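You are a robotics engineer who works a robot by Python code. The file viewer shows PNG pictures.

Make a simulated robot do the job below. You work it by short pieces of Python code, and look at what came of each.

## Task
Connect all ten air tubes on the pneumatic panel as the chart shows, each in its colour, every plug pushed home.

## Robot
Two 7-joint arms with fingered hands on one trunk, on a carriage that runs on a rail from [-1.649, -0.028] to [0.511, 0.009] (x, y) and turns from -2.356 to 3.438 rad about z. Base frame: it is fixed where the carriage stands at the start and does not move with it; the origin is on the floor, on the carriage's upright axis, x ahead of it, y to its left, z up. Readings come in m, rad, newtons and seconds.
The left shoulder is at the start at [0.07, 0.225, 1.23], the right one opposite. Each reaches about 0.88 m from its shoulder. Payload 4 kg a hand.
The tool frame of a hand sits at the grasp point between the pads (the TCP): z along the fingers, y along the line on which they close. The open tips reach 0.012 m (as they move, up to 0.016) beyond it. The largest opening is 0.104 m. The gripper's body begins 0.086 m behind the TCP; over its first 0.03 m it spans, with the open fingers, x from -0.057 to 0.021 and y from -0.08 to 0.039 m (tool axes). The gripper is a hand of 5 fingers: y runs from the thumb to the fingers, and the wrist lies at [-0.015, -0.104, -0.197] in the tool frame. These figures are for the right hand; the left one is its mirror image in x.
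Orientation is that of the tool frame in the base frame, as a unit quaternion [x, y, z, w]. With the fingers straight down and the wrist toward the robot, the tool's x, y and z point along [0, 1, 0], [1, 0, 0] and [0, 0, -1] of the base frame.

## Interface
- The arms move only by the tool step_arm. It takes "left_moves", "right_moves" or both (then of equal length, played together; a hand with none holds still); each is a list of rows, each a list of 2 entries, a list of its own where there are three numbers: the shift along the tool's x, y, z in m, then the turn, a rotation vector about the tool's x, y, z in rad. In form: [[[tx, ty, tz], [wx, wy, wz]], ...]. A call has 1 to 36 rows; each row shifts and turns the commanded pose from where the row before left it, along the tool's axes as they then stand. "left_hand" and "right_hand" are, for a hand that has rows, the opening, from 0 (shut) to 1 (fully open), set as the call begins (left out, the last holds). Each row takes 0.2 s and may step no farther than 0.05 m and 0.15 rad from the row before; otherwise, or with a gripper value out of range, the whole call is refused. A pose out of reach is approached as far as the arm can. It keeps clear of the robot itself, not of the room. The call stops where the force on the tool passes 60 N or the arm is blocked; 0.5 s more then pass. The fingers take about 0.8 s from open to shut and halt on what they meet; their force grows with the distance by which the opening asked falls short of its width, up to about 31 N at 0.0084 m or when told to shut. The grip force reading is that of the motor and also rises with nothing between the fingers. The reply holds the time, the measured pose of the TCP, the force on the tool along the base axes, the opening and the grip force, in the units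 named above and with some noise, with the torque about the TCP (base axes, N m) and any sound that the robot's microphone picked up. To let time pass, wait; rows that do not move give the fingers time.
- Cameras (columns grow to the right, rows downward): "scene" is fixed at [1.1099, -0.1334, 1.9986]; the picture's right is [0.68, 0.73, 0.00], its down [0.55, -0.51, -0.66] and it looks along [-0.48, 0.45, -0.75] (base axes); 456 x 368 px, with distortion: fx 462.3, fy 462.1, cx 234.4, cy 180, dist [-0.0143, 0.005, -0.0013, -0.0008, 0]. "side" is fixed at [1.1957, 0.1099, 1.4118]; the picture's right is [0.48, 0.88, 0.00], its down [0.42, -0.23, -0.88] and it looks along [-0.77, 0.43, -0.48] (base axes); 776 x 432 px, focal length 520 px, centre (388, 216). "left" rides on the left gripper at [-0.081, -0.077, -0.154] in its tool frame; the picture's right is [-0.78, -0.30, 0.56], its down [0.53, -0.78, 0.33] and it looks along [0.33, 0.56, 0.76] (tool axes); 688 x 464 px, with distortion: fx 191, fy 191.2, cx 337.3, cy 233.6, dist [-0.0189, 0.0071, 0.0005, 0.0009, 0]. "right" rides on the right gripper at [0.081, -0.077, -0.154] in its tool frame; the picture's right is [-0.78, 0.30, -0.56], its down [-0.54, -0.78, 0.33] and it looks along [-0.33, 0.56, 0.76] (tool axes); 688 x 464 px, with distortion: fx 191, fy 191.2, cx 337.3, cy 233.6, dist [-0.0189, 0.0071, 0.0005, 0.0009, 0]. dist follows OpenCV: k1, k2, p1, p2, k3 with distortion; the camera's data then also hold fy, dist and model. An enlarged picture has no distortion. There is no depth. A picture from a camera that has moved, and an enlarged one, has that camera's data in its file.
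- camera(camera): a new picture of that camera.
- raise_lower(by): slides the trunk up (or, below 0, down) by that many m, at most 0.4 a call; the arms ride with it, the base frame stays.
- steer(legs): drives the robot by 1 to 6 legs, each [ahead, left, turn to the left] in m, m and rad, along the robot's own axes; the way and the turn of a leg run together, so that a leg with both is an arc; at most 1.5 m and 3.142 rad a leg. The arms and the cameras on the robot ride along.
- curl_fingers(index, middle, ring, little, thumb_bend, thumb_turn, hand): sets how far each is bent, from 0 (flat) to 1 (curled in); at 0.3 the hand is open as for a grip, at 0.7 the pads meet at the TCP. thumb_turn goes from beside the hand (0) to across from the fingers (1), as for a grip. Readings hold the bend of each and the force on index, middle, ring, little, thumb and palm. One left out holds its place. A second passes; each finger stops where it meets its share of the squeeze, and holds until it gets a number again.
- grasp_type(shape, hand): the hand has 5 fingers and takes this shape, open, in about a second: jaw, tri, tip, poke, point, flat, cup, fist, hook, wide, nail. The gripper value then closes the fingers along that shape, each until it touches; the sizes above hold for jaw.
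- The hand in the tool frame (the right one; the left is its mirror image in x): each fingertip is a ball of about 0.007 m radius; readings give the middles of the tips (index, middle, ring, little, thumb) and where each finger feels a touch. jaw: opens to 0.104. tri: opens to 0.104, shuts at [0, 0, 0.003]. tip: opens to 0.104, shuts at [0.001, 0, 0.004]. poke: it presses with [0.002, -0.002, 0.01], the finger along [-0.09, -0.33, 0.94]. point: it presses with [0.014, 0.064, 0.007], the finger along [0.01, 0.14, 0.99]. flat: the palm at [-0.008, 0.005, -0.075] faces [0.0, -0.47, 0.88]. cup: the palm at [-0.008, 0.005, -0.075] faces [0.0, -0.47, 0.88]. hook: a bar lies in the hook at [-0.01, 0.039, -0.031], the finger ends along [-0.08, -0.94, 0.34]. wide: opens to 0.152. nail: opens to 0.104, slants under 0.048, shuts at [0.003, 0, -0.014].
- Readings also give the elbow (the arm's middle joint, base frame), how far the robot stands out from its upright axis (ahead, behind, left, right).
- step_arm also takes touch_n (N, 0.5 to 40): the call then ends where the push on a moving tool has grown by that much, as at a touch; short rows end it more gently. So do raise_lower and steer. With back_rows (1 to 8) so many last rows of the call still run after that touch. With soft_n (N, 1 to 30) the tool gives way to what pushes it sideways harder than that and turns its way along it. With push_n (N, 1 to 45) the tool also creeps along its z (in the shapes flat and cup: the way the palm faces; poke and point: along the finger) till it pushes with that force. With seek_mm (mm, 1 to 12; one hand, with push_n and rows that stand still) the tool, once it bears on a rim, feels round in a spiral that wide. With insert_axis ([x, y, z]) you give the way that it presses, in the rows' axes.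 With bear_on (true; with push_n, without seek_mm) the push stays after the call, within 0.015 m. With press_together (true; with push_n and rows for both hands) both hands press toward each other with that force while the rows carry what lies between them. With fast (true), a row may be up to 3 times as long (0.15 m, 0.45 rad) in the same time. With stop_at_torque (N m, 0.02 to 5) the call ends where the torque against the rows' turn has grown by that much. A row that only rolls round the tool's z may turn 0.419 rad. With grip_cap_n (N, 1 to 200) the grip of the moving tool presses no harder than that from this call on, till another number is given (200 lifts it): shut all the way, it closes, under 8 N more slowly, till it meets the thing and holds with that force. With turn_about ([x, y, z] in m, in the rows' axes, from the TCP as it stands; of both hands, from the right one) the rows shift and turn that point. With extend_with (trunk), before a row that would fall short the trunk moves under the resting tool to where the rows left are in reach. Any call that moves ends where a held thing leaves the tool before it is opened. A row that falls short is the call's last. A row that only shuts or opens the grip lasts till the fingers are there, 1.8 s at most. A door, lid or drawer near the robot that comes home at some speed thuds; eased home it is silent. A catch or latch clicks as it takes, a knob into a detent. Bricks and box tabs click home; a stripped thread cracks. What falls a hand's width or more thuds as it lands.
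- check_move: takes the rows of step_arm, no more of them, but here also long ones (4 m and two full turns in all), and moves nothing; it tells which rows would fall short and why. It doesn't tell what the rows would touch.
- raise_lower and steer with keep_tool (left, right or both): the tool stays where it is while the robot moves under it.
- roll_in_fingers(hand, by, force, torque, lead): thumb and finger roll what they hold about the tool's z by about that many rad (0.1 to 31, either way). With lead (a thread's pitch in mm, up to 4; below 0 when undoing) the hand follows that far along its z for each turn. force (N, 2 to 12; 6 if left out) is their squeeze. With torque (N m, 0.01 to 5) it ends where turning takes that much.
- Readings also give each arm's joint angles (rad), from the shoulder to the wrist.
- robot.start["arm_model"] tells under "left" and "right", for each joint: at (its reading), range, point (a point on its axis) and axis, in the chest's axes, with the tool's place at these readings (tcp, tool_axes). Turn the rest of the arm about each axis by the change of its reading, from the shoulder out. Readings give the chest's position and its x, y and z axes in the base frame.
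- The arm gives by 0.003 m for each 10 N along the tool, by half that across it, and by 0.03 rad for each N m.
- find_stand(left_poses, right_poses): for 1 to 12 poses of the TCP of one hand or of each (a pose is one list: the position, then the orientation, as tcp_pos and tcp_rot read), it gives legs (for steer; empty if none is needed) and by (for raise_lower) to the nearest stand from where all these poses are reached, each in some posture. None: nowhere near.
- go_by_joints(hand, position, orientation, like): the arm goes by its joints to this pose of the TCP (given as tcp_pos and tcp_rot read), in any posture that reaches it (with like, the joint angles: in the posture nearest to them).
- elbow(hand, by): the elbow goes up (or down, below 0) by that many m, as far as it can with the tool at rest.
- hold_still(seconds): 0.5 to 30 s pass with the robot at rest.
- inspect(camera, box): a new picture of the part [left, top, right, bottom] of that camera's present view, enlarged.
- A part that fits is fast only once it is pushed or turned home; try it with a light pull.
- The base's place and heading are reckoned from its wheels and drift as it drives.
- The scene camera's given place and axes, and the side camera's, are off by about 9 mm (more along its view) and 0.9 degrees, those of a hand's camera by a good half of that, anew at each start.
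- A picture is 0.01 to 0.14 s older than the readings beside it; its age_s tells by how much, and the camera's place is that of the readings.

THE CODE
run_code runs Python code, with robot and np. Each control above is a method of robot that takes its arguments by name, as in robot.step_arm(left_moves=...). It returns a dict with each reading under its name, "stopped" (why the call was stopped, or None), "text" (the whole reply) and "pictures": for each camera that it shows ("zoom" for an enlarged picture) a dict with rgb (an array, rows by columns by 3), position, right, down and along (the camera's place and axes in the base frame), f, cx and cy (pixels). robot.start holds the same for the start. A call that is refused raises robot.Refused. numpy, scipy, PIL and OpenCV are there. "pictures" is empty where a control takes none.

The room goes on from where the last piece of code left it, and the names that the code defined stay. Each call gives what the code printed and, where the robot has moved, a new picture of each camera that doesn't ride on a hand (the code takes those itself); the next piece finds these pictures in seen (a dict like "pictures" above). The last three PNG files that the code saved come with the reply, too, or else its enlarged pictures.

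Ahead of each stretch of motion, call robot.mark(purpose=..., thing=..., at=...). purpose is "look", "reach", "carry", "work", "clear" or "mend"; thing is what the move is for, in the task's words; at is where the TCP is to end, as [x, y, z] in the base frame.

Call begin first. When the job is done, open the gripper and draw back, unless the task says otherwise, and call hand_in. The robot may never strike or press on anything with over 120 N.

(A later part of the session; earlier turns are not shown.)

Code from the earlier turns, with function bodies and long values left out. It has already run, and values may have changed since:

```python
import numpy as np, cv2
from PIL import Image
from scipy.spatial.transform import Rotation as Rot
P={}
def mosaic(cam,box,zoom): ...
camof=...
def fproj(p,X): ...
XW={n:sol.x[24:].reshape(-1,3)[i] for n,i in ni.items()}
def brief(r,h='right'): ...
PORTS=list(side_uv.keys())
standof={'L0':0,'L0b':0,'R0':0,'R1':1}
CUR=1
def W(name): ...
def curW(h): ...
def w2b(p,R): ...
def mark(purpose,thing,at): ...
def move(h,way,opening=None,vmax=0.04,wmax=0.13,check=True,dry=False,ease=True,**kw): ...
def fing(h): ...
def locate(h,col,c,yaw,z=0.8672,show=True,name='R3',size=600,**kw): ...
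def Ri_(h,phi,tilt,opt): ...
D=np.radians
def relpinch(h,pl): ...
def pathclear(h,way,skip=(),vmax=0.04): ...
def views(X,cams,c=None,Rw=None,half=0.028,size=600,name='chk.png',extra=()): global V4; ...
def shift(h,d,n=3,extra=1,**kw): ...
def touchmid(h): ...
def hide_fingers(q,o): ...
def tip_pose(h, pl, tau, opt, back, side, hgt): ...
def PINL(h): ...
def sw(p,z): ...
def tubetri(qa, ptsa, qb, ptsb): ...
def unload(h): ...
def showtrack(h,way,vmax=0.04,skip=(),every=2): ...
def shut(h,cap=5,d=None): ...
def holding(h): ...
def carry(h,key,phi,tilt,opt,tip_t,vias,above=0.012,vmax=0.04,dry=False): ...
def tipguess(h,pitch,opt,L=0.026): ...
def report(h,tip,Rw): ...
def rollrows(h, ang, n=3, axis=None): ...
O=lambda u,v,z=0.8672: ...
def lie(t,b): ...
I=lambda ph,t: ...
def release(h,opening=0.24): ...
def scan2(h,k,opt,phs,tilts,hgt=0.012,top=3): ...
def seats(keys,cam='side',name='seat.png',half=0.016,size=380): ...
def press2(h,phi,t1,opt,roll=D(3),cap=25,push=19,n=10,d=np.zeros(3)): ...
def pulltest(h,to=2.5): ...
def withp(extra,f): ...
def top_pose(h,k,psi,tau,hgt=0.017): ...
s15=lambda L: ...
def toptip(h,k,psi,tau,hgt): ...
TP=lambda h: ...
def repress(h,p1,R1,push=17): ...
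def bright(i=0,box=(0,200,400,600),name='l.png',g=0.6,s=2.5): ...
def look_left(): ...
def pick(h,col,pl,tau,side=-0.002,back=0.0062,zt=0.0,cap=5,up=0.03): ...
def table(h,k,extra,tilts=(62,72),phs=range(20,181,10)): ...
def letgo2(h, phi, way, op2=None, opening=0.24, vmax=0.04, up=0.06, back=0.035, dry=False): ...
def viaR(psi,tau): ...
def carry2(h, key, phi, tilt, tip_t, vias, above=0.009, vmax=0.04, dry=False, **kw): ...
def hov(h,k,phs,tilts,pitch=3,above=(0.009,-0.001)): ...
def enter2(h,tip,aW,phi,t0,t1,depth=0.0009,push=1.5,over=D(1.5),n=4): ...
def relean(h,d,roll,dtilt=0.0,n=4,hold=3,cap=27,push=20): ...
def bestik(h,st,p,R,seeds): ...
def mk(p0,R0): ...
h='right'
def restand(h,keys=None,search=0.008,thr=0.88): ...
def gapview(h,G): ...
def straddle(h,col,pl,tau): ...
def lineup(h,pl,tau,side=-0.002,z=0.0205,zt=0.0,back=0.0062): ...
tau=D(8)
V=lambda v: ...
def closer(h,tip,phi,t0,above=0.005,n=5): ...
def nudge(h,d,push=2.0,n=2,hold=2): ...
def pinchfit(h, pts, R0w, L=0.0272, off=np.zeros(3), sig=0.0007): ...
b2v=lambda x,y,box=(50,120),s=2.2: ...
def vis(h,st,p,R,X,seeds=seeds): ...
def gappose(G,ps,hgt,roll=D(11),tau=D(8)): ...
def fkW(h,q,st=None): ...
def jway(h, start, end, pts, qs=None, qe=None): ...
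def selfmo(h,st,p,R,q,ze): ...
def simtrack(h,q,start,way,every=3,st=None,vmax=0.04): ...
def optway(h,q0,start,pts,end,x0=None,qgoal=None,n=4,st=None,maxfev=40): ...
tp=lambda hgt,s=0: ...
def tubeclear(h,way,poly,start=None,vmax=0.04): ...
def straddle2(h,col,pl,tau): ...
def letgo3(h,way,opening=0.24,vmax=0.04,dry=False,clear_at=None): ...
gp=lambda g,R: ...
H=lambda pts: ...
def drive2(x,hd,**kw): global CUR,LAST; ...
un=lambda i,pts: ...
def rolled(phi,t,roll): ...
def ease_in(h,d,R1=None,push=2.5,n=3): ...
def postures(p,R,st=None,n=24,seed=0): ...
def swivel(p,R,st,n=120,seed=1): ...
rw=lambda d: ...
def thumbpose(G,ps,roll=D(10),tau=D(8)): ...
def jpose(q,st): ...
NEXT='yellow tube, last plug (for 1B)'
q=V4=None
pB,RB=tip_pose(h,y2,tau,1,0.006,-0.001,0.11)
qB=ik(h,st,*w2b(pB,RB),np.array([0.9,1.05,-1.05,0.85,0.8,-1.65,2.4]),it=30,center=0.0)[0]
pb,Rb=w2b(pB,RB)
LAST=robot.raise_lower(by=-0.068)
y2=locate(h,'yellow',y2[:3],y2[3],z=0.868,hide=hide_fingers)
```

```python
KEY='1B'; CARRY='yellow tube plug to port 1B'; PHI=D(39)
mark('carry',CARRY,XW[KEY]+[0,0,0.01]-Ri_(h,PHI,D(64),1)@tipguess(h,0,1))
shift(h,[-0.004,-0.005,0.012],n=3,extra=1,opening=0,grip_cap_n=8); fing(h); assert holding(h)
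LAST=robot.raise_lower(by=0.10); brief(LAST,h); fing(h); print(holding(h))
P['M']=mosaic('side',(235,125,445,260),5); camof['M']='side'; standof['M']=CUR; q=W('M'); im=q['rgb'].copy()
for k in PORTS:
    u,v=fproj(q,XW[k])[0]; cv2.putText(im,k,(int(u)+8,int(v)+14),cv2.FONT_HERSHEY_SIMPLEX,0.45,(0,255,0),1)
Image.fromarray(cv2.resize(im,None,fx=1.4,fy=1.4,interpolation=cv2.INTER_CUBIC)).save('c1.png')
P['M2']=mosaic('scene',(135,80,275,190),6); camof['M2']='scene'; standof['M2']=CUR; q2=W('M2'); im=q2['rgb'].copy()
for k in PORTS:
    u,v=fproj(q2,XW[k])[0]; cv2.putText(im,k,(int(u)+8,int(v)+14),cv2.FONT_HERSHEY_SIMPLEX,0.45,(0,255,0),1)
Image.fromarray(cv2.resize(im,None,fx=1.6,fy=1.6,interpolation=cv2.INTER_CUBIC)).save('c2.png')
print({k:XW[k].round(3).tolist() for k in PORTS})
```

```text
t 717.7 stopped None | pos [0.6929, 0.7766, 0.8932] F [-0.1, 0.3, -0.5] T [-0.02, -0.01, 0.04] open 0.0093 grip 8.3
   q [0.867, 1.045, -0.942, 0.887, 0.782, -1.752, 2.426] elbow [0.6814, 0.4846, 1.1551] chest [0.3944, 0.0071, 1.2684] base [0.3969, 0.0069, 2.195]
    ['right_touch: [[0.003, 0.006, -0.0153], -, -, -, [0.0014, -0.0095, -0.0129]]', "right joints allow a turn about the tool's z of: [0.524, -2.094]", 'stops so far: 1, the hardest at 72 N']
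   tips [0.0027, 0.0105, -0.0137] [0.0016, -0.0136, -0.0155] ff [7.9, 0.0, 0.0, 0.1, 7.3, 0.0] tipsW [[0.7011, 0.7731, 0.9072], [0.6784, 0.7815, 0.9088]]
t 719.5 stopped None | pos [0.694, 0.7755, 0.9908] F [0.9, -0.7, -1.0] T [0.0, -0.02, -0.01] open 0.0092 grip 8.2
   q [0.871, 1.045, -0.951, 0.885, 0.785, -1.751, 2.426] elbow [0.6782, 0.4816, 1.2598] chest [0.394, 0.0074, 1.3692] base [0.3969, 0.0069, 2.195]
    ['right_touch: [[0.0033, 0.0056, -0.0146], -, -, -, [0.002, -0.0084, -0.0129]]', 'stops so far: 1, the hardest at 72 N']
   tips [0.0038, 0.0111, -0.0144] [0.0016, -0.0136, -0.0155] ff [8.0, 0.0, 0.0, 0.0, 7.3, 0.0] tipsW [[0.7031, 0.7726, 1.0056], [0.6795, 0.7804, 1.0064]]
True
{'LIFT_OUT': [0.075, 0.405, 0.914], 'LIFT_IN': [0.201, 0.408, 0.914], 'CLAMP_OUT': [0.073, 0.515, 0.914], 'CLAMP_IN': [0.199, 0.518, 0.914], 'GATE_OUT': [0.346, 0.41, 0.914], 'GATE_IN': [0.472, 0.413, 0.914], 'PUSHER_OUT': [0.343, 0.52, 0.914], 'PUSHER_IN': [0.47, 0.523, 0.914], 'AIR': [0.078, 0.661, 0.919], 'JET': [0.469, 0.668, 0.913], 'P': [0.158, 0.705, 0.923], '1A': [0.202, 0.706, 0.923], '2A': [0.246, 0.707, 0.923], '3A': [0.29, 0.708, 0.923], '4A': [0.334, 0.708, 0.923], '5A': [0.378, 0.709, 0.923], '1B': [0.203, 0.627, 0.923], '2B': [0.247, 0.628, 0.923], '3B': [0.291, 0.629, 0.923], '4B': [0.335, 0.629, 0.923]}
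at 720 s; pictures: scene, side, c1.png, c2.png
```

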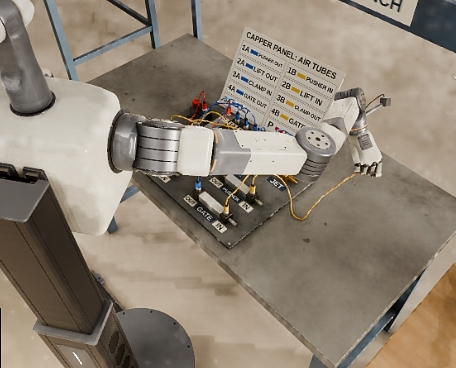

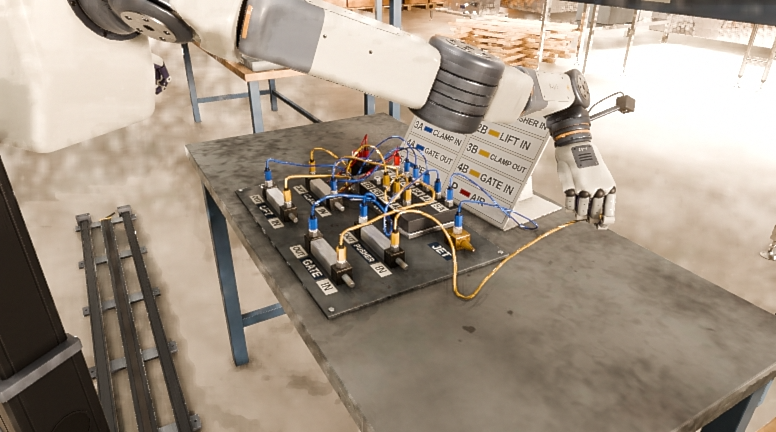

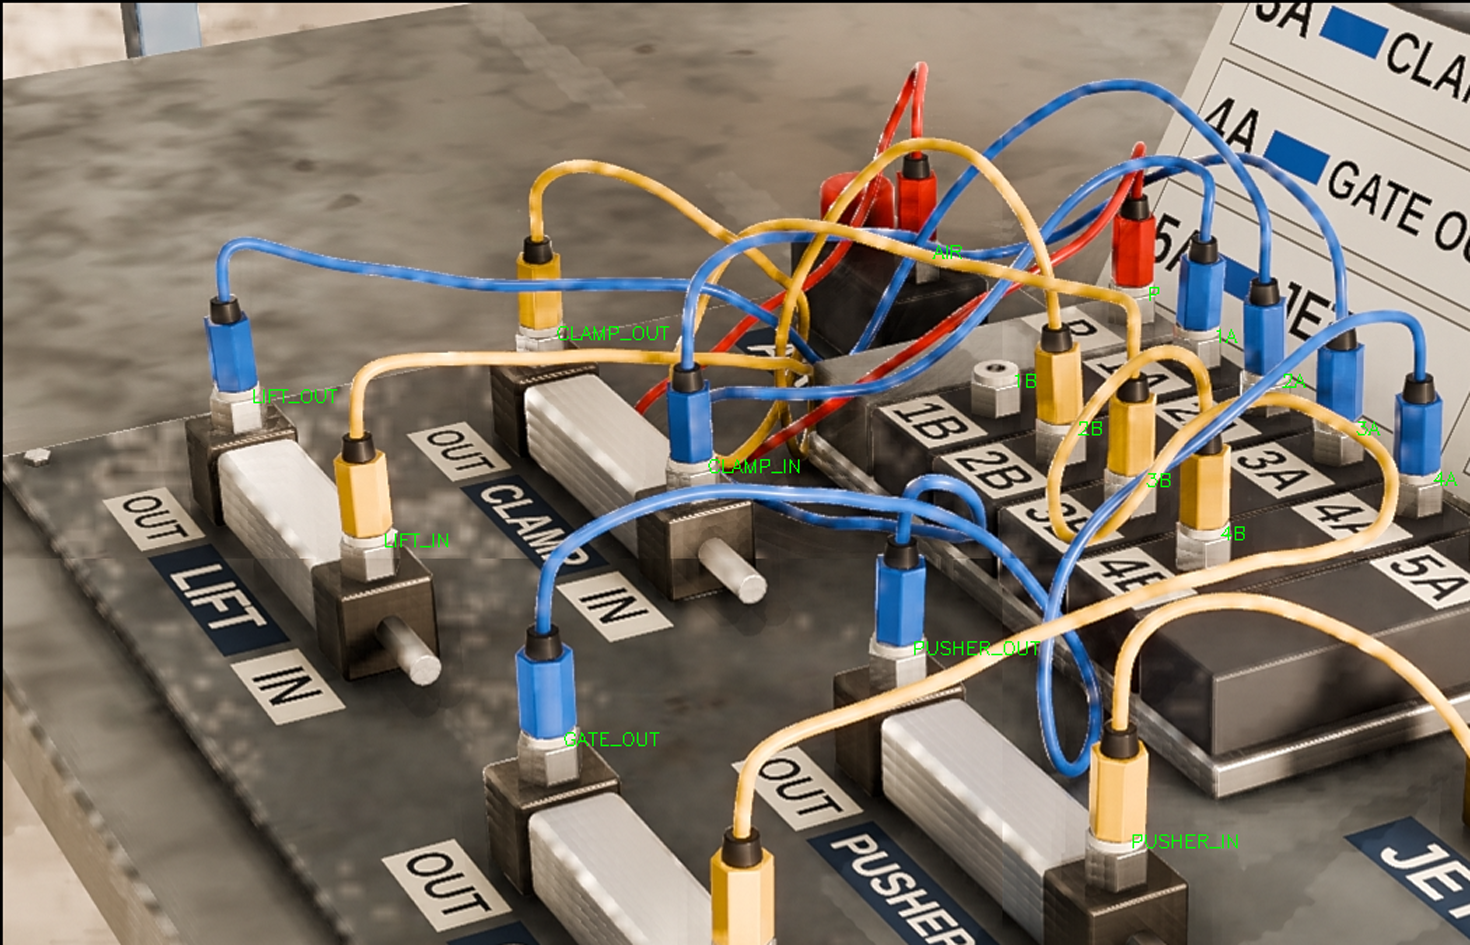

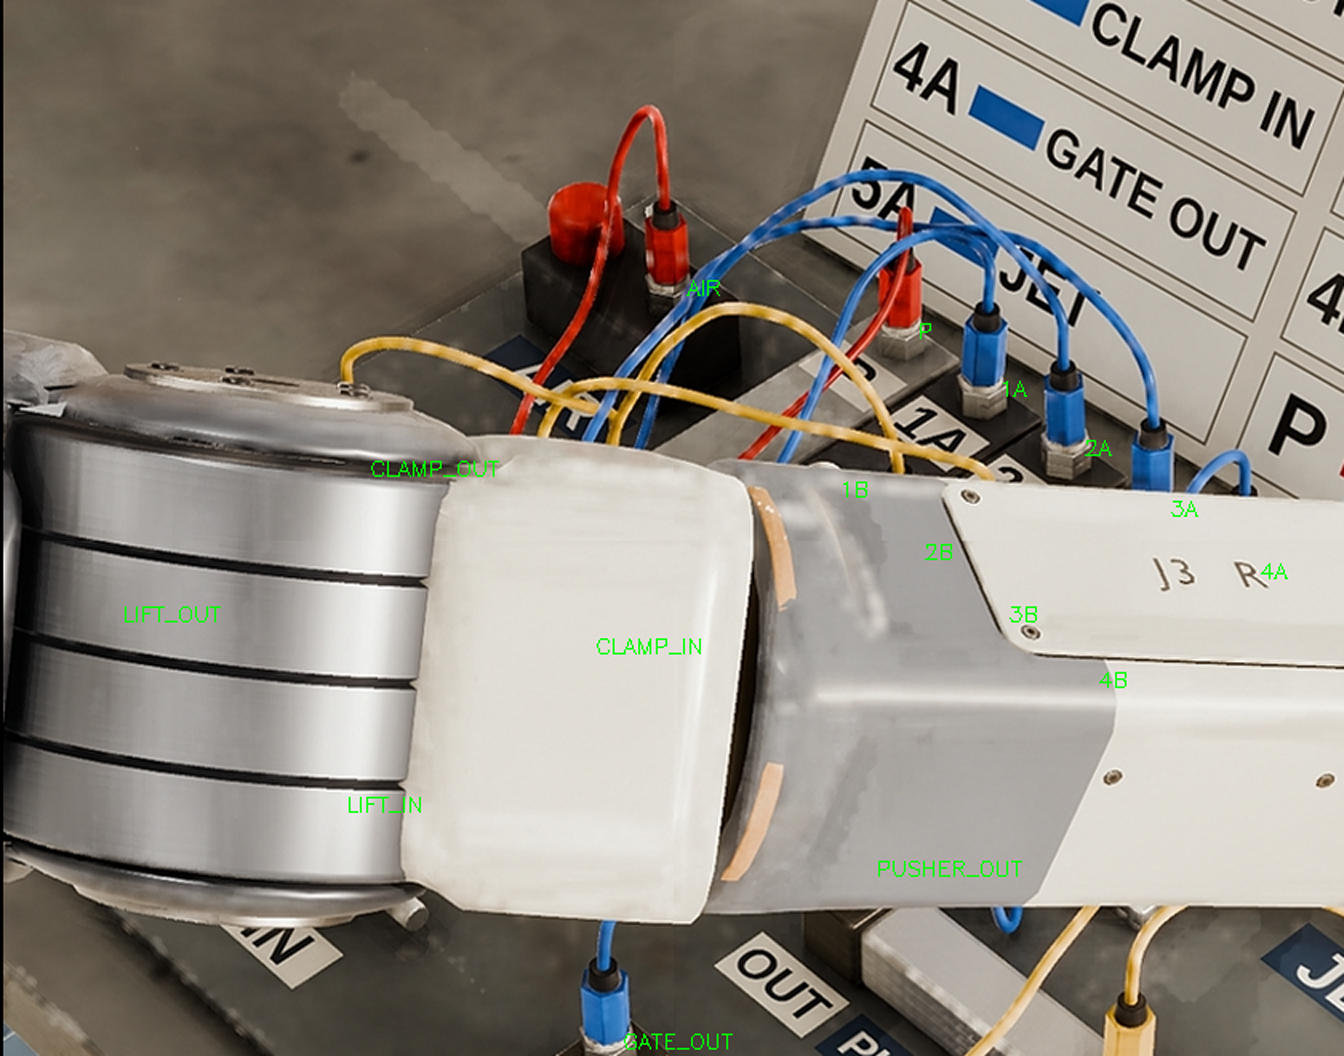

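```python
TB={
'2B':([(1040,250),(1000,180),(960,150),(925,143),(880,160),(830,210),(800,270)],[(897,470),(890,420),(850,360),(800,322),(745,307),(690,322),(645,370),(615,430)]),
'3B':([(1120,298),(1080,288),(1000,270),(900,245),(820,227),(770,226),(720,260)],[(990,475),(960,458),(880,440),(800,422),(700,392),(620,384),(570,395),(543,430)]),
'1A':([(1160,160),(1100,180),(1050,230),(1000,290),(970,330)],[(985,245),(950,230),(900,245),(860,285),(830,360),(805,425),(785,460)]),
'3A':([(1320,230),(1260,160),(1200,160),(1130,195),(1060,235),(1000,250),(900,238),(800,234)],[(1152,420),(1135,340),(1070,260),(1000,232),(900,222),(820,222),(760,240),(700,290),(640,360),(590,435)]),
'2A':([(1250,180),(1180,105),(1120,85),(1050,110),(980,170),(920,245),(880,315)],[(1063,360),(1040,290),(980,215),(900,175),(830,185),(770,225),(700,290),(665,370),(645,440)]),
'P':([(1115,205),(1050,255),(1000,285),(960,310)],[(905,240),(895,300),(850,360),(790,415),(745,455)])}
T3={}
for k,(a_,b_) in TB.items():
    T3[k]=tubetri(q,np.array(a_)/1.4,q2,np.array(b_)/1.6); print(k); print(T3[k].round(3))
```

```text
2B
[[0.19  0.649 0.956 0.   ]
 [0.217 0.62  0.995 0.   ]
 [0.201 0.614 1.001 0.   ]
 [0.186 0.609 1.    0.   ]
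 [0.172 0.599 0.991 0.   ]
 [0.16  0.586 0.972 0.   ]
 [0.153 0.578 0.949 0.   ]]
3B
[[0.277 0.631 0.974 0.   ]
 [0.26  0.626 0.973 0.   ]
 [0.232 0.612 0.972 0.   ]
 [0.195 0.595 0.97  0.   ]
 [0.168 0.578 0.97  0.   ]
 [0.155 0.566 0.968 0.   ]
 [0.143 0.553 0.954 0.   ]]
1A
[[0.177 0.702 0.975 0.   ]
 [0.172 0.682 0.969 0.   ]
 [0.176 0.66  0.957 0.   ]
 [0.189 0.634 0.944 0.   ]
 [0.193 0.621 0.934 0.   ]]
3A
[[0.232 0.733 0.962 0.   ]
 [0.219 0.717 0.986 0.   ]
 [0.183 0.715 0.974 0.   ]
 [0.13  0.718 0.943 0.   ]
 [0.081 0.716 0.911 0.   ]
 [0.077 0.693 0.908 0.   ]
 [0.114 0.634 0.937 0.   ]
 [0.154 0.578 0.963 0.   ]]
2A
[[0.235 0.702 0.986 0.001]
 [0.197 0.699 1.001 0.   ]
 [0.166 0.693 1.    0.   ]
 [0.142 0.679 0.985 0.   ]
 [0.123 0.661 0.96  0.   ]
 [0.108 0.645 0.93  0.   ]
 [0.11  0.628 0.907 0.   ]]
P
[[0.177 0.686 0.961 0.   ]
 [0.188 0.654 0.953 0.   ]
 [0.187 0.636 0.945 0.   ]
 [0.185 0.621 0.938 0.   ]]
at 720 s; pictures: none, as the robot has not moved
```

```python
hov(h,KEY,(34,37,40,43),(64,71))
R1=Ri_(h,PHI,D(62),1); tg=tipguess(h,3,1); pH=XW[KEY]+[0.004,0.005,0.105]-R1@tg; print(pH)
way,cost=optway(h,LAST[h+'_joint angles'],curW(h),[(0.62,0.68,1.055),(0.47,0.615,1.095),(0.31,0.625,1.09)],(pH,R1),qgoal=np.array([0.9,0.2,-1.5,1.2,-0.25,-1.6,0.7]))
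print(pathclear(h,way)); showtrack(h,way); print(move(h,way,dry=True))
for p,R in way: print(p.round(3),'z',R[:,2].round(2),'x',R[:,0].round(2))
```

```text
34 64 [(14.7, 't_tip', 'p2B'), (34.0, 'cam', 'pCLAMP_OUT')] [(12.4, 't_tip', 'p2B'), (28.5, 'i_dip', 'manifold')]
34 71 [(17.8, 't_tip', 'p2B'), (22.7, 'cam', 'CLAMP')] [(15.4, 't_tip', 'p2B'), (16.6, 'cam', 'CLAMP')]
37 64 [(14.2, 't_tip', 'p2B'), (38.5, 'i_dip', 'manifold')] [(11.8, 't_tip', 'p2B'), (28.5, 'i_dip', 'manifold')]
37 71 [(17.2, 't_tip', 'p2B'), (26.0, 'cam', 'CLAMP')] [(14.7, 't_tip', 'p2B'), (20.4, 'cam', 'CLAMP')]
40 64 [(13.7, 't_tip', 'p2B'), (38.5, 'i_dip', 'manifold')] [(10.5, 't_dist', 'p2B'), (28.5, 'i_dip', 'manifold')]
40 71 [(16.6, 't_tip', 'p2B'), (28.3, 'cam', 'LIFT')] [(13.9, 't_dist', 'p2B'), (23.0, 'cam', 'LIFT')]
43 64 [(12.5, 't_dist', 'p2B'), (37.9, 'flange', 'pCLAMP_IN')] [(9.1, 't_dist', 'p2B'), (28.3, 'flange', 'pCLAMP_IN')]
43 71 [(15.7, 't_dist', 'p2B'), (25.6, 'cam', 'LIFT')] [(12.4, 't_dist', 'p2B'), (19.9, 'cam', 'LIFT')]
[0.2255 0.6484 1.0474]
cost 4.24 offsets [24. 40. 37.]
(0.0872, 't_ip', 'p2B', 26)
0 [0.69  0.769 0.995] (0.1422, 't_tip', 'table') [ 0.86  1.07 -0.96  0.94  0.8  -1.77  2.41] 0.0 0.24 [0.69 0.48 1.26]
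2 [0.676 0.741 1.015] (0.1609, 't_tip', 'table') [ 0.85  1.16 -1.    1.14  0.86 -1.84  2.28] 0.0 0.17 [0.71 0.47 1.28]
4 [0.654 0.712 1.034] (0.1584, 'cam', 'chart') [ 0.89  1.21 -1.07  1.31  0.91 -1.91  2.13] 0.0 0.1 [0.72 0.47 1.29]
6 [0.628 0.686 1.051] (0.1526, 't_ip', 'pJET') [ 0.96  1.23 -1.15  1.44  0.94 -1.97  1.97] 0.0 0.03 [0.72 0.47 1.3 ]
8 [0.597 0.663 1.066] (0.1478, 't_ip', 'pJET') [ 1.03  1.25 -1.22  1.6   0.95 -1.99  1.85] 0.0 0.01 [0.73 0.47 1.31]
10 [0.557 0.639 1.08 ] (0.1539, 't_ip', 'pJET') [ 1.1   1.24 -1.29  1.76  0.96 -2.    1.75] 0.0 0.0 [0.72 0.48 1.32]
12 [0.511 0.621 1.092] (0.1521, 'i_dip', 'pJET') [ 1.2   1.19 -1.36  1.86  0.96 -2.    1.63] 0.0 0.01 [0.71 0.49 1.32]
14 [0.462 0.615 1.095] (0.1497, 'i_dip', 'pJET') [ 1.28  1.11 -1.44  1.89  0.95 -1.95  1.5 ] 0.0 0.06 [0.68 0.5  1.32]
16 [0.401 0.617 1.094] (0.1469, 'i_tip', 'p4B') [ 1.34  0.99 -1.52  1.9   0.87 -1.88  1.4 ] 0.0 0.13 [0.64 0.52 1.32]
18 [0.34  0.622 1.092] (0.136, 'i_tip', 'p4B') [ 1.38  0.87 -1.59  1.88  0.79 -1.78  1.28] 0.0 0.23 [0.6  0.53 1.32]
20 [0.296 0.627 1.088] (0.1318, 'i_tip', 'p3B') [ 1.4   0.76 -1.65  1.83  0.68 -1.73  1.16] 0.0 0.28 [0.56 0.53 1.32]
22 [0.261 0.634 1.076] (0.1178, 'i_tip', 'p2B') [ 1.4   0.59 -1.76  1.71  0.55 -1.78  1.06] 0.0 0.23 [0.51 0.53 1.32]
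24 [0.235 0.643 1.058] (0.0981, 't_tip', 'p2B') [ 1.36  0.46 -1.85  1.58  0.4  -1.78  0.93] 0.0 0.22 [0.46 0.52 1.3 ]
26 [0.225 0.648 1.047] (0.0872, 't_ip', 'p2B') [ 1.3   0.41 -1.85  1.51  0.28 -1.78  0.84] 0.0 0.22 [0.45 0.51 1.28]
27 rows; check: every row is in reach
right fingertips at the last pose, as now bent (base frame): [[0.208, 0.65, 1.053], [0.19, 0.618, 1.086], [0.193, 0.618, 1.103], [0.195, 0.617, 1.116], [0.224, 0.63, 1.056]]
True
[0.62  0.68  1.055] z [ 0.12 -0.31 -0.94] x [-0.29  0.9  -0.34]
[0.47  0.615 1.095] z [ 0.36 -0.31 -0.88] x [-0.86  0.27 -0.44]
[0.31  0.625 1.09 ] z [ 0.44  0.09 -0.9 ] x [-0.84 -0.31 -0.44]
[0.225 0.648 1.047] z [ 0.69  0.56 -0.47] x [-0.36 -0.3  -0.88]
at 720 s; pictures: scene, side
```

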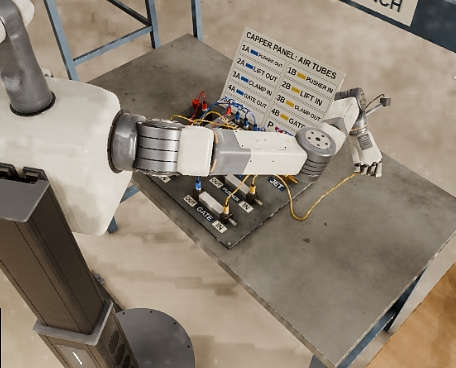

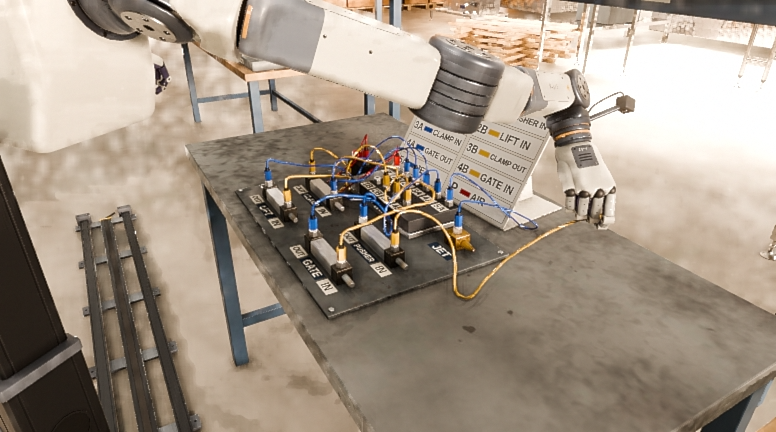

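```python
way=[V((0.64,0.71,1.04,100,6)),V((0.53,0.63,1.08,155,0)),V((0.40,0.615,1.09,198,-15)),V((0.29,0.63,1.08,215,-42)),(pH,R1)]
print(pathclear(h,way)); showtrack(h,way); print(move(h,way,dry=True))
A_=XW['PUSHER_IN']+[0,0,0.032]
print([round(float(np.linalg.norm(p+R@(touchmid(h)-[0.015,0,0])-A_)),3) for p,R in way])
```

```text
(0.0872, 't_ip', 'p2B', 27)
0 [0.688 0.769 0.996] (0.1429, 't_tip', 'table') [ 0.84  1.09 -0.95  0.98  0.81 -1.75  2.43] 0.0 0.25 [0.69 0.48 1.26]
2 [0.669 0.743 1.017] (0.1639, 't_tip', 'table') [ 0.77  1.23 -0.97  1.31  0.85 -1.75  2.42] 0.0 0.26 [0.73 0.46 1.29]
4 [0.646 0.716 1.036] (0.163, 't_ip', 'pJET') [ 0.73  1.35 -0.99  1.58  0.86 -1.7   2.35] 0.0 0.3 [0.76 0.44 1.31]
6 [0.621 0.692 1.05 ] (0.1516, 't_ip', 'pJET') [ 0.71  1.43 -1.    1.78  0.83 -1.66  2.26] 0.0 0.35 [0.78 0.43 1.33]
8 [0.595 0.667 1.062] (0.1495, 't_ip', 'pJET') [ 0.69  1.49 -1.    1.95  0.8  -1.61  2.14] 0.0 0.4 [0.79 0.42 1.34]
10 [0.566 0.645 1.072] (0.154, 't_ip', 'pJET') [ 0.68  1.52 -0.98  2.07  0.76 -1.55  2.01] 0.0 0.44 [0.79 0.42 1.35]
12 [0.535 0.631 1.079] (0.1519, 'i_tip', 'pJET') [ 0.67  1.52 -0.96  2.15  0.74 -1.49  1.84] 0.0 0.36 [0.79 0.42 1.35]
14 [0.499 0.624 1.084] (0.147, 'i_tip', 'pJET') [ 0.69  1.45 -0.95  2.18  0.68 -1.52  1.63] 0.0 0.33 [0.78 0.43 1.33]
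16 [0.458 0.618 1.088] (0.1504, 'i_tip', 'pJET') [ 0.74  1.34 -0.96  2.19  0.63 -1.56  1.41] 0.0 0.32 [0.76 0.45 1.31]
18 [0.415 0.615 1.09 ] (0.1511, 'i_tip', 'p4B') [ 0.82  1.22 -1.    2.17  0.6  -1.58  1.18] 0.0 0.35 [0.73 0.46 1.29]
20 [0.368 0.617 1.089] (0.1355, 'i_tip', 'p4B') [ 0.92  1.03 -1.11  2.1   0.48 -1.69  1.  ] 0.0 0.32 [0.67 0.49 1.26]
22 [0.318 0.625 1.084] (0.1276, 'i_tip', 'p3B') [ 1.02  0.83 -1.26  1.97  0.34 -1.78  0.85] 0.0 0.23 [0.61 0.51 1.25]
24 [0.27  0.635 1.074] (0.1144, 'i_tip', 'p2B') [ 1.08  0.64 -1.4   1.79  0.19 -1.83  0.71] 0.0 0.18 [0.54 0.51 1.24]
26 [0.232 0.646 1.052] (0.0913, 't_tip', 'p2B') [ 1.07  0.47 -1.49  1.56  0.03 -1.82  0.62] 0.0 0.18 [0.48 0.5  1.22]
27 [0.225 0.648 1.047] (0.0872, 't_ip', 'p2B') [ 1.05  0.44 -1.49  1.51 -0.02 -1.82  0.59] 0.0 0.19 [0.48 0.49 1.21]
28 rows; check: every row is in reach
right fingertips at the last pose, as now bent (base frame): [[0.208, 0.65, 1.054], [0.19, 0.619, 1.086], [0.193, 0.619, 1.103], [0.195, 0.617, 1.117], [0.224, 0.63, 1.056]]
True
[0.266, 0.192, 0.196, 0.258, 0.3]
at 720 s; pictures: scene, side
```

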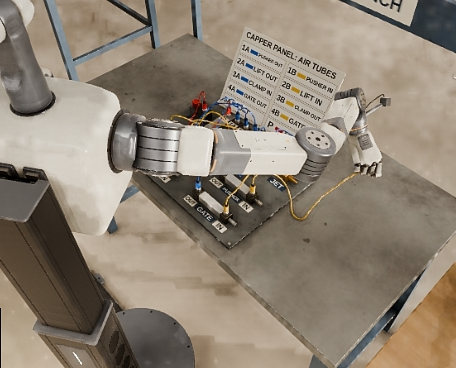

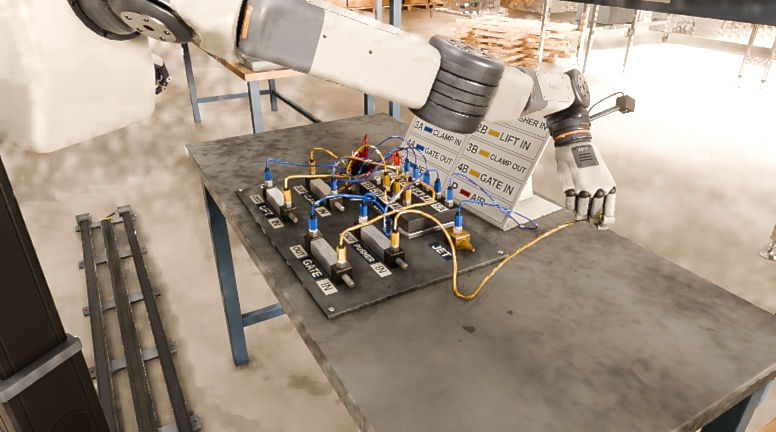

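```python
move(h,way[:3],vmax=0.04); fing(h); print(holding(h))
P['M']=mosaic('side',(300,100,520,310),3); Image.fromarray(cv2.resize(P['M']['rgb'],None,fx=1.5,fy=1.5,interpolation=cv2.INTER_CUBIC)).save('c1.png')
im=robot.camera(camera=h)['pictures'][h]['rgb']; Image.fromarray(cv2.resize(im,None,fx=1.6,fy=1.6,interpolation=cv2.INTER_CUBIC)).save('c2.png')
```

```text
t 724.1 stopped None | pos [0.3995, 0.6191, 1.0919] F [0.4, -0.8, -0.1] T [-0.01, 0.01, -0.01] open 0.0092 grip 7.7
   q [0.857, 1.175, -1.023, 2.143, 0.6, -1.576, 1.107] elbow [0.7146, 0.4697, 1.2805] chest [0.3942, 0.0066, 1.369] base [0.3969, 0.0069, 2.195]
    ['right_touch: [[0.0024, 0.0055, -0.0158], -, -, -, [0.0017, -0.009, -0.0131]]', "right joints allow a turn about the tool's z of: [1.745, -4.014]", 'stops so far: 1, the hardest at 72 N']
   tips [0.0038, 0.0111, -0.0144] [0.0016, -0.0136, -0.0155] ff [7.7, 0.1, 0.1, 0.0, 7.2, 0.1] tipsW [[0.3877, 0.6266, 1.1048], [0.3971, 0.6037, 1.1065]]
True
at 725 s; pictures: scene, side, c1.png, c2.png
```

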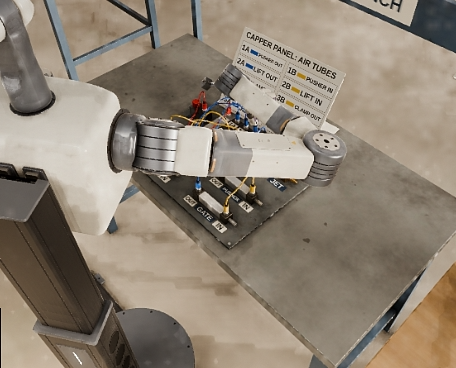

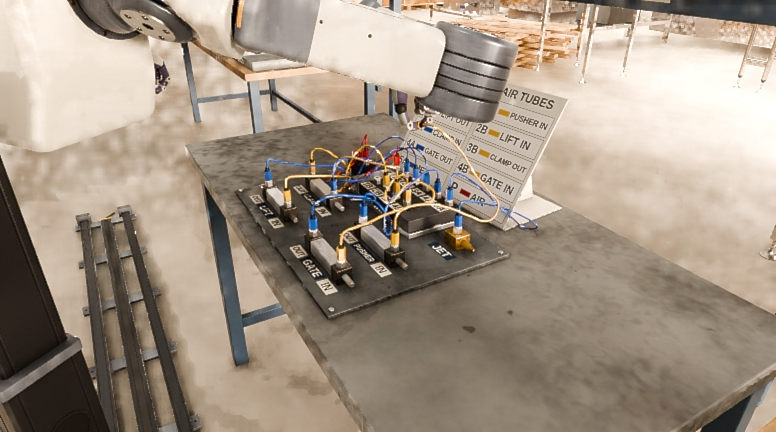

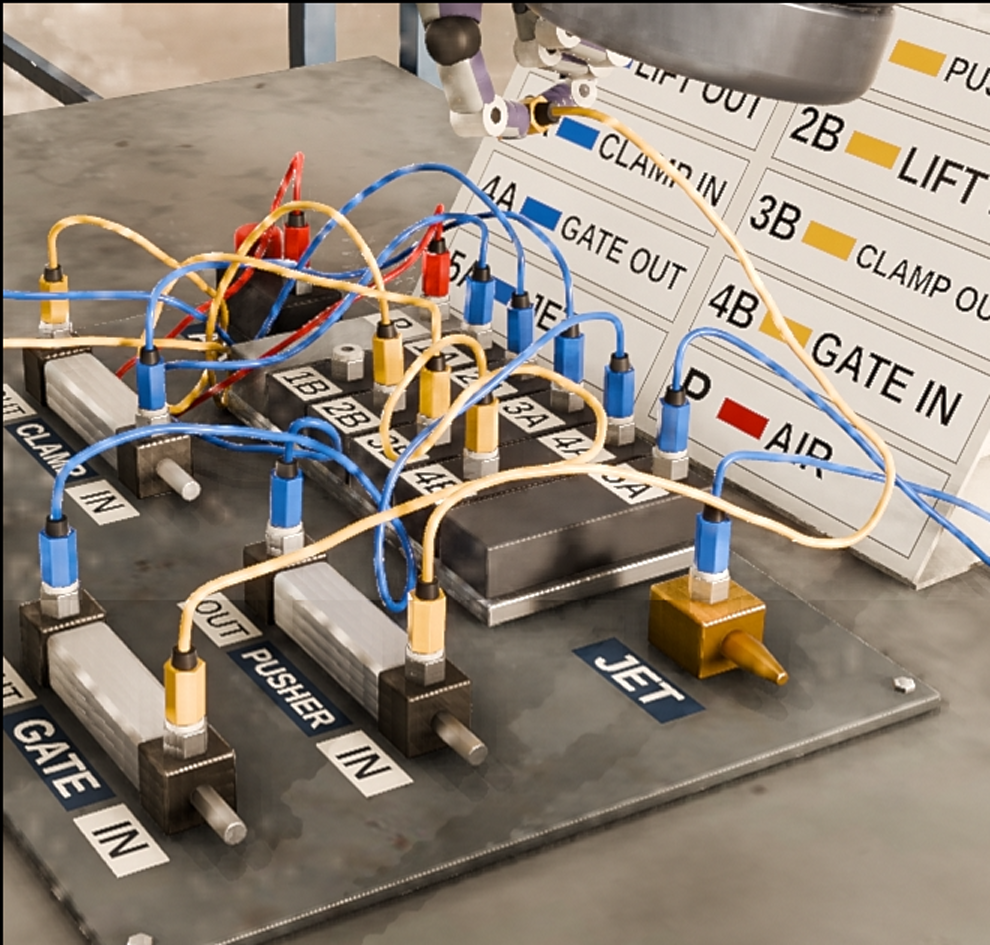

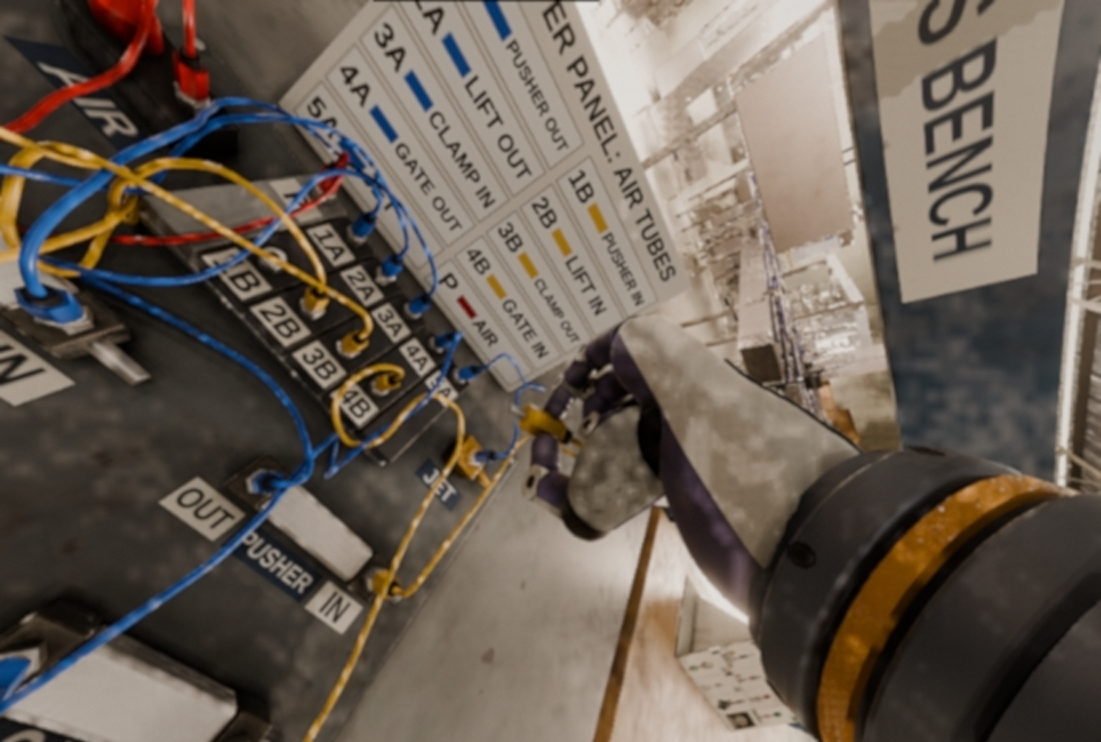

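```python
move(h,way[3:],vmax=0.035); fing(h); print(holding(h))
P['M']=mosaic('side',(290,100,490,260),4); Image.fromarray(cv2.resize(P['M']['rgb'],None,fx=1.6,fy=1.6,interpolation=cv2.INTER_CUBIC)).save('c1.png')
views(XW[KEY]+[0,0,0.055],[h,'side'],half=0.075,size=800)
im=robot.camera(camera=h)['pictures'][h]['rgb']; Image.fromarray(cv2.resize(im,None,fx=1.6,fy=1.6,interpolation=cv2.INTER_CUBIC)).save('c2.png')
```

```text
t 727.7 stopped None | pos [0.2267, 0.6471, 1.0485] F [-0.2, 0.3, -0.2] T [-0.01, 0.0, 0.0] open 0.0082 grip 7.5
   q [1.087, 0.442, -1.536, 1.524, 0.023, -1.82, 0.623] elbow [0.4731, 0.4952, 1.2182] chest [0.3939, 0.0059, 1.3684] base [0.3969, 0.0069, 2.195]
    ['right_touch: [[0.0036, 0.0064, -0.0113], -, -, -, [0.0025, -0.0083, -0.0127]]', "right joints allow a turn about the tool's z of: [1.571, -2.269]", 'stops so far: 1, the hardest at 72 N']
   tips [0.0043, 0.0106, -0.0127] [0.0026, -0.0127, -0.0161] ff [7.6, 0.0, 0.0, 0.0, 7.1, 0.0] tipsW [[0.2083, 0.6457, 1.0506], [0.2214, 0.6262, 1.0537]]
True
at 728 s; pictures: scene, side, c1.png, chk.png, c2.png
```

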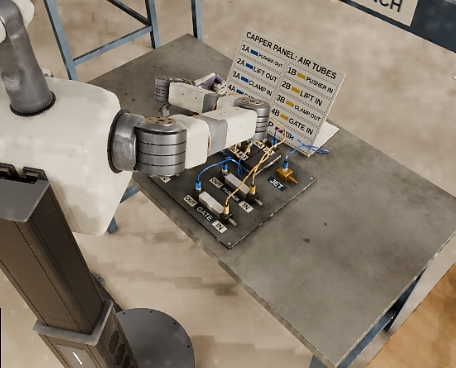

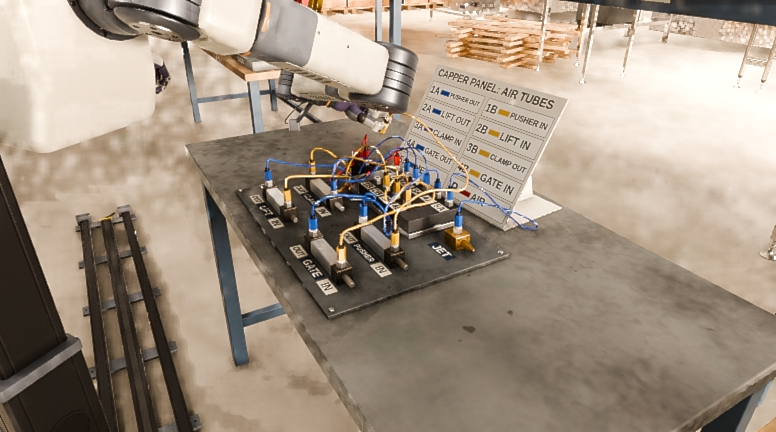

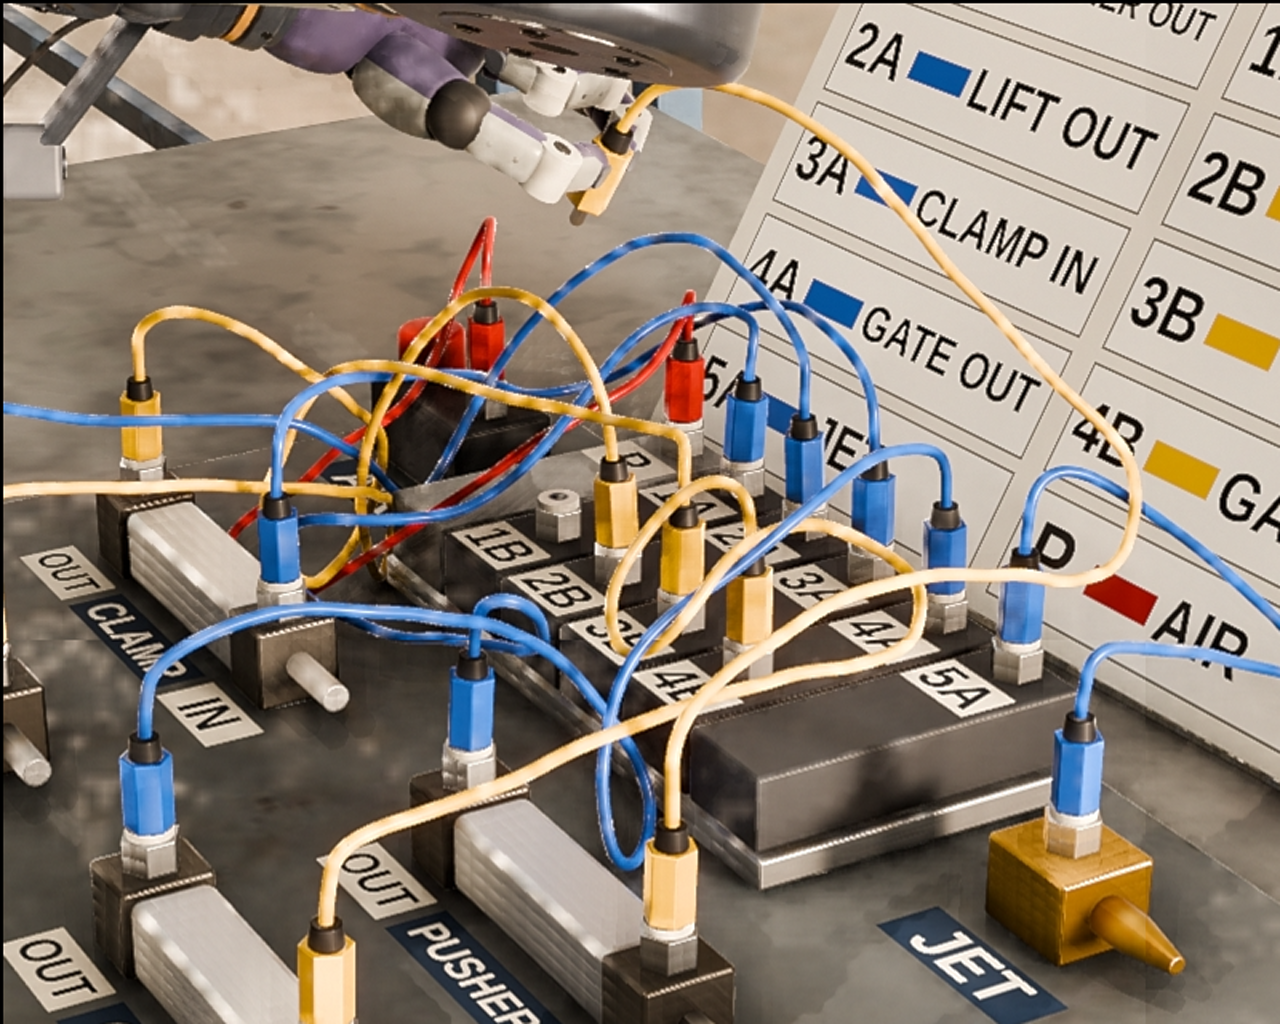

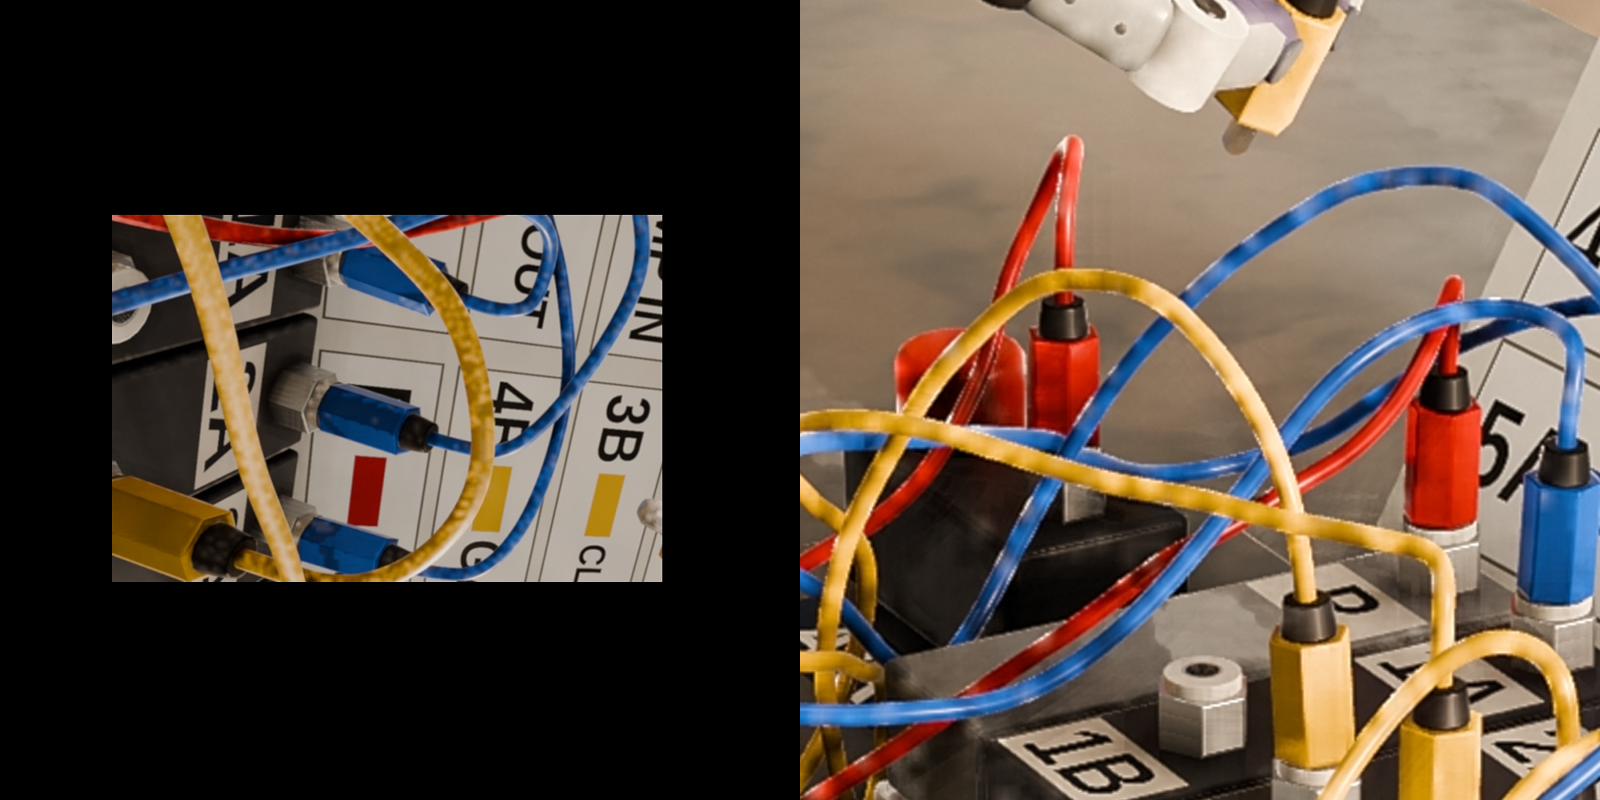

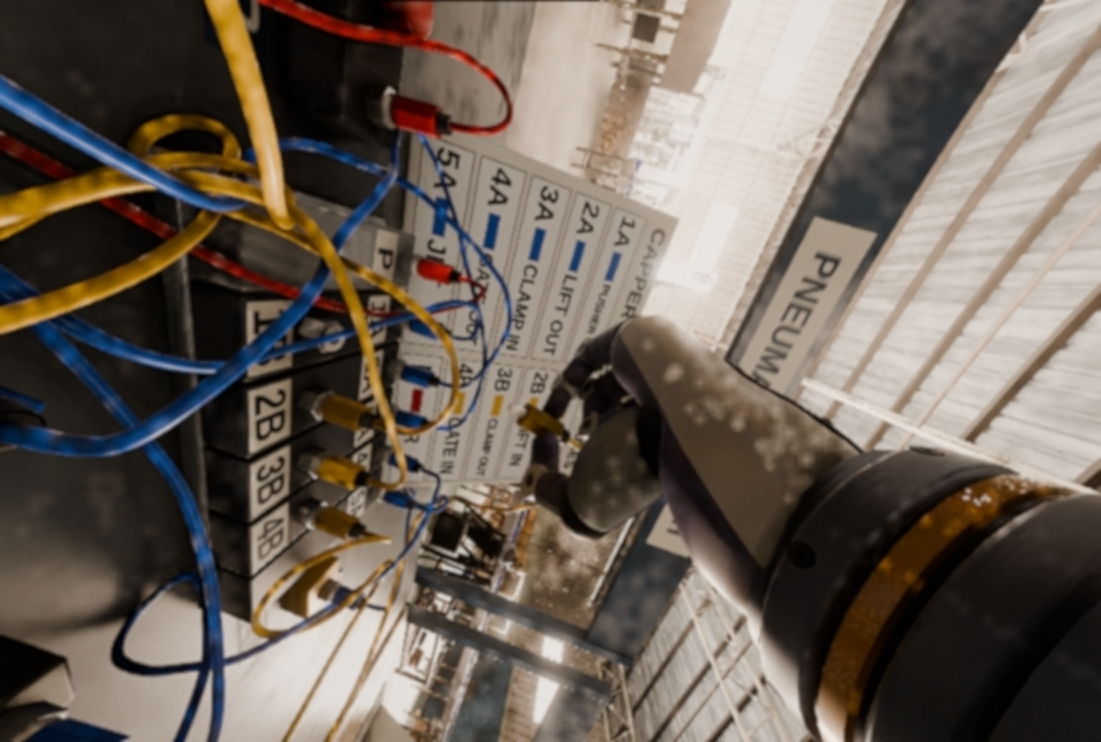

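```python
views(XW[KEY]+[0,0,0.018],[h,'side'],half=0.036,size=800)
def vq(i):
    q_=dict(V4['qs'][i]); M=V4['Ms'][i]; s=M[0,0]; q_['f']*=s; q_.pop('fy',None); q_['cx']=q_['cx']*s+M[0,2]; q_['cy']=q_['cy']*s+M[1,2]; return q_
```

```text
at 728 s; pictures: chk.png
```

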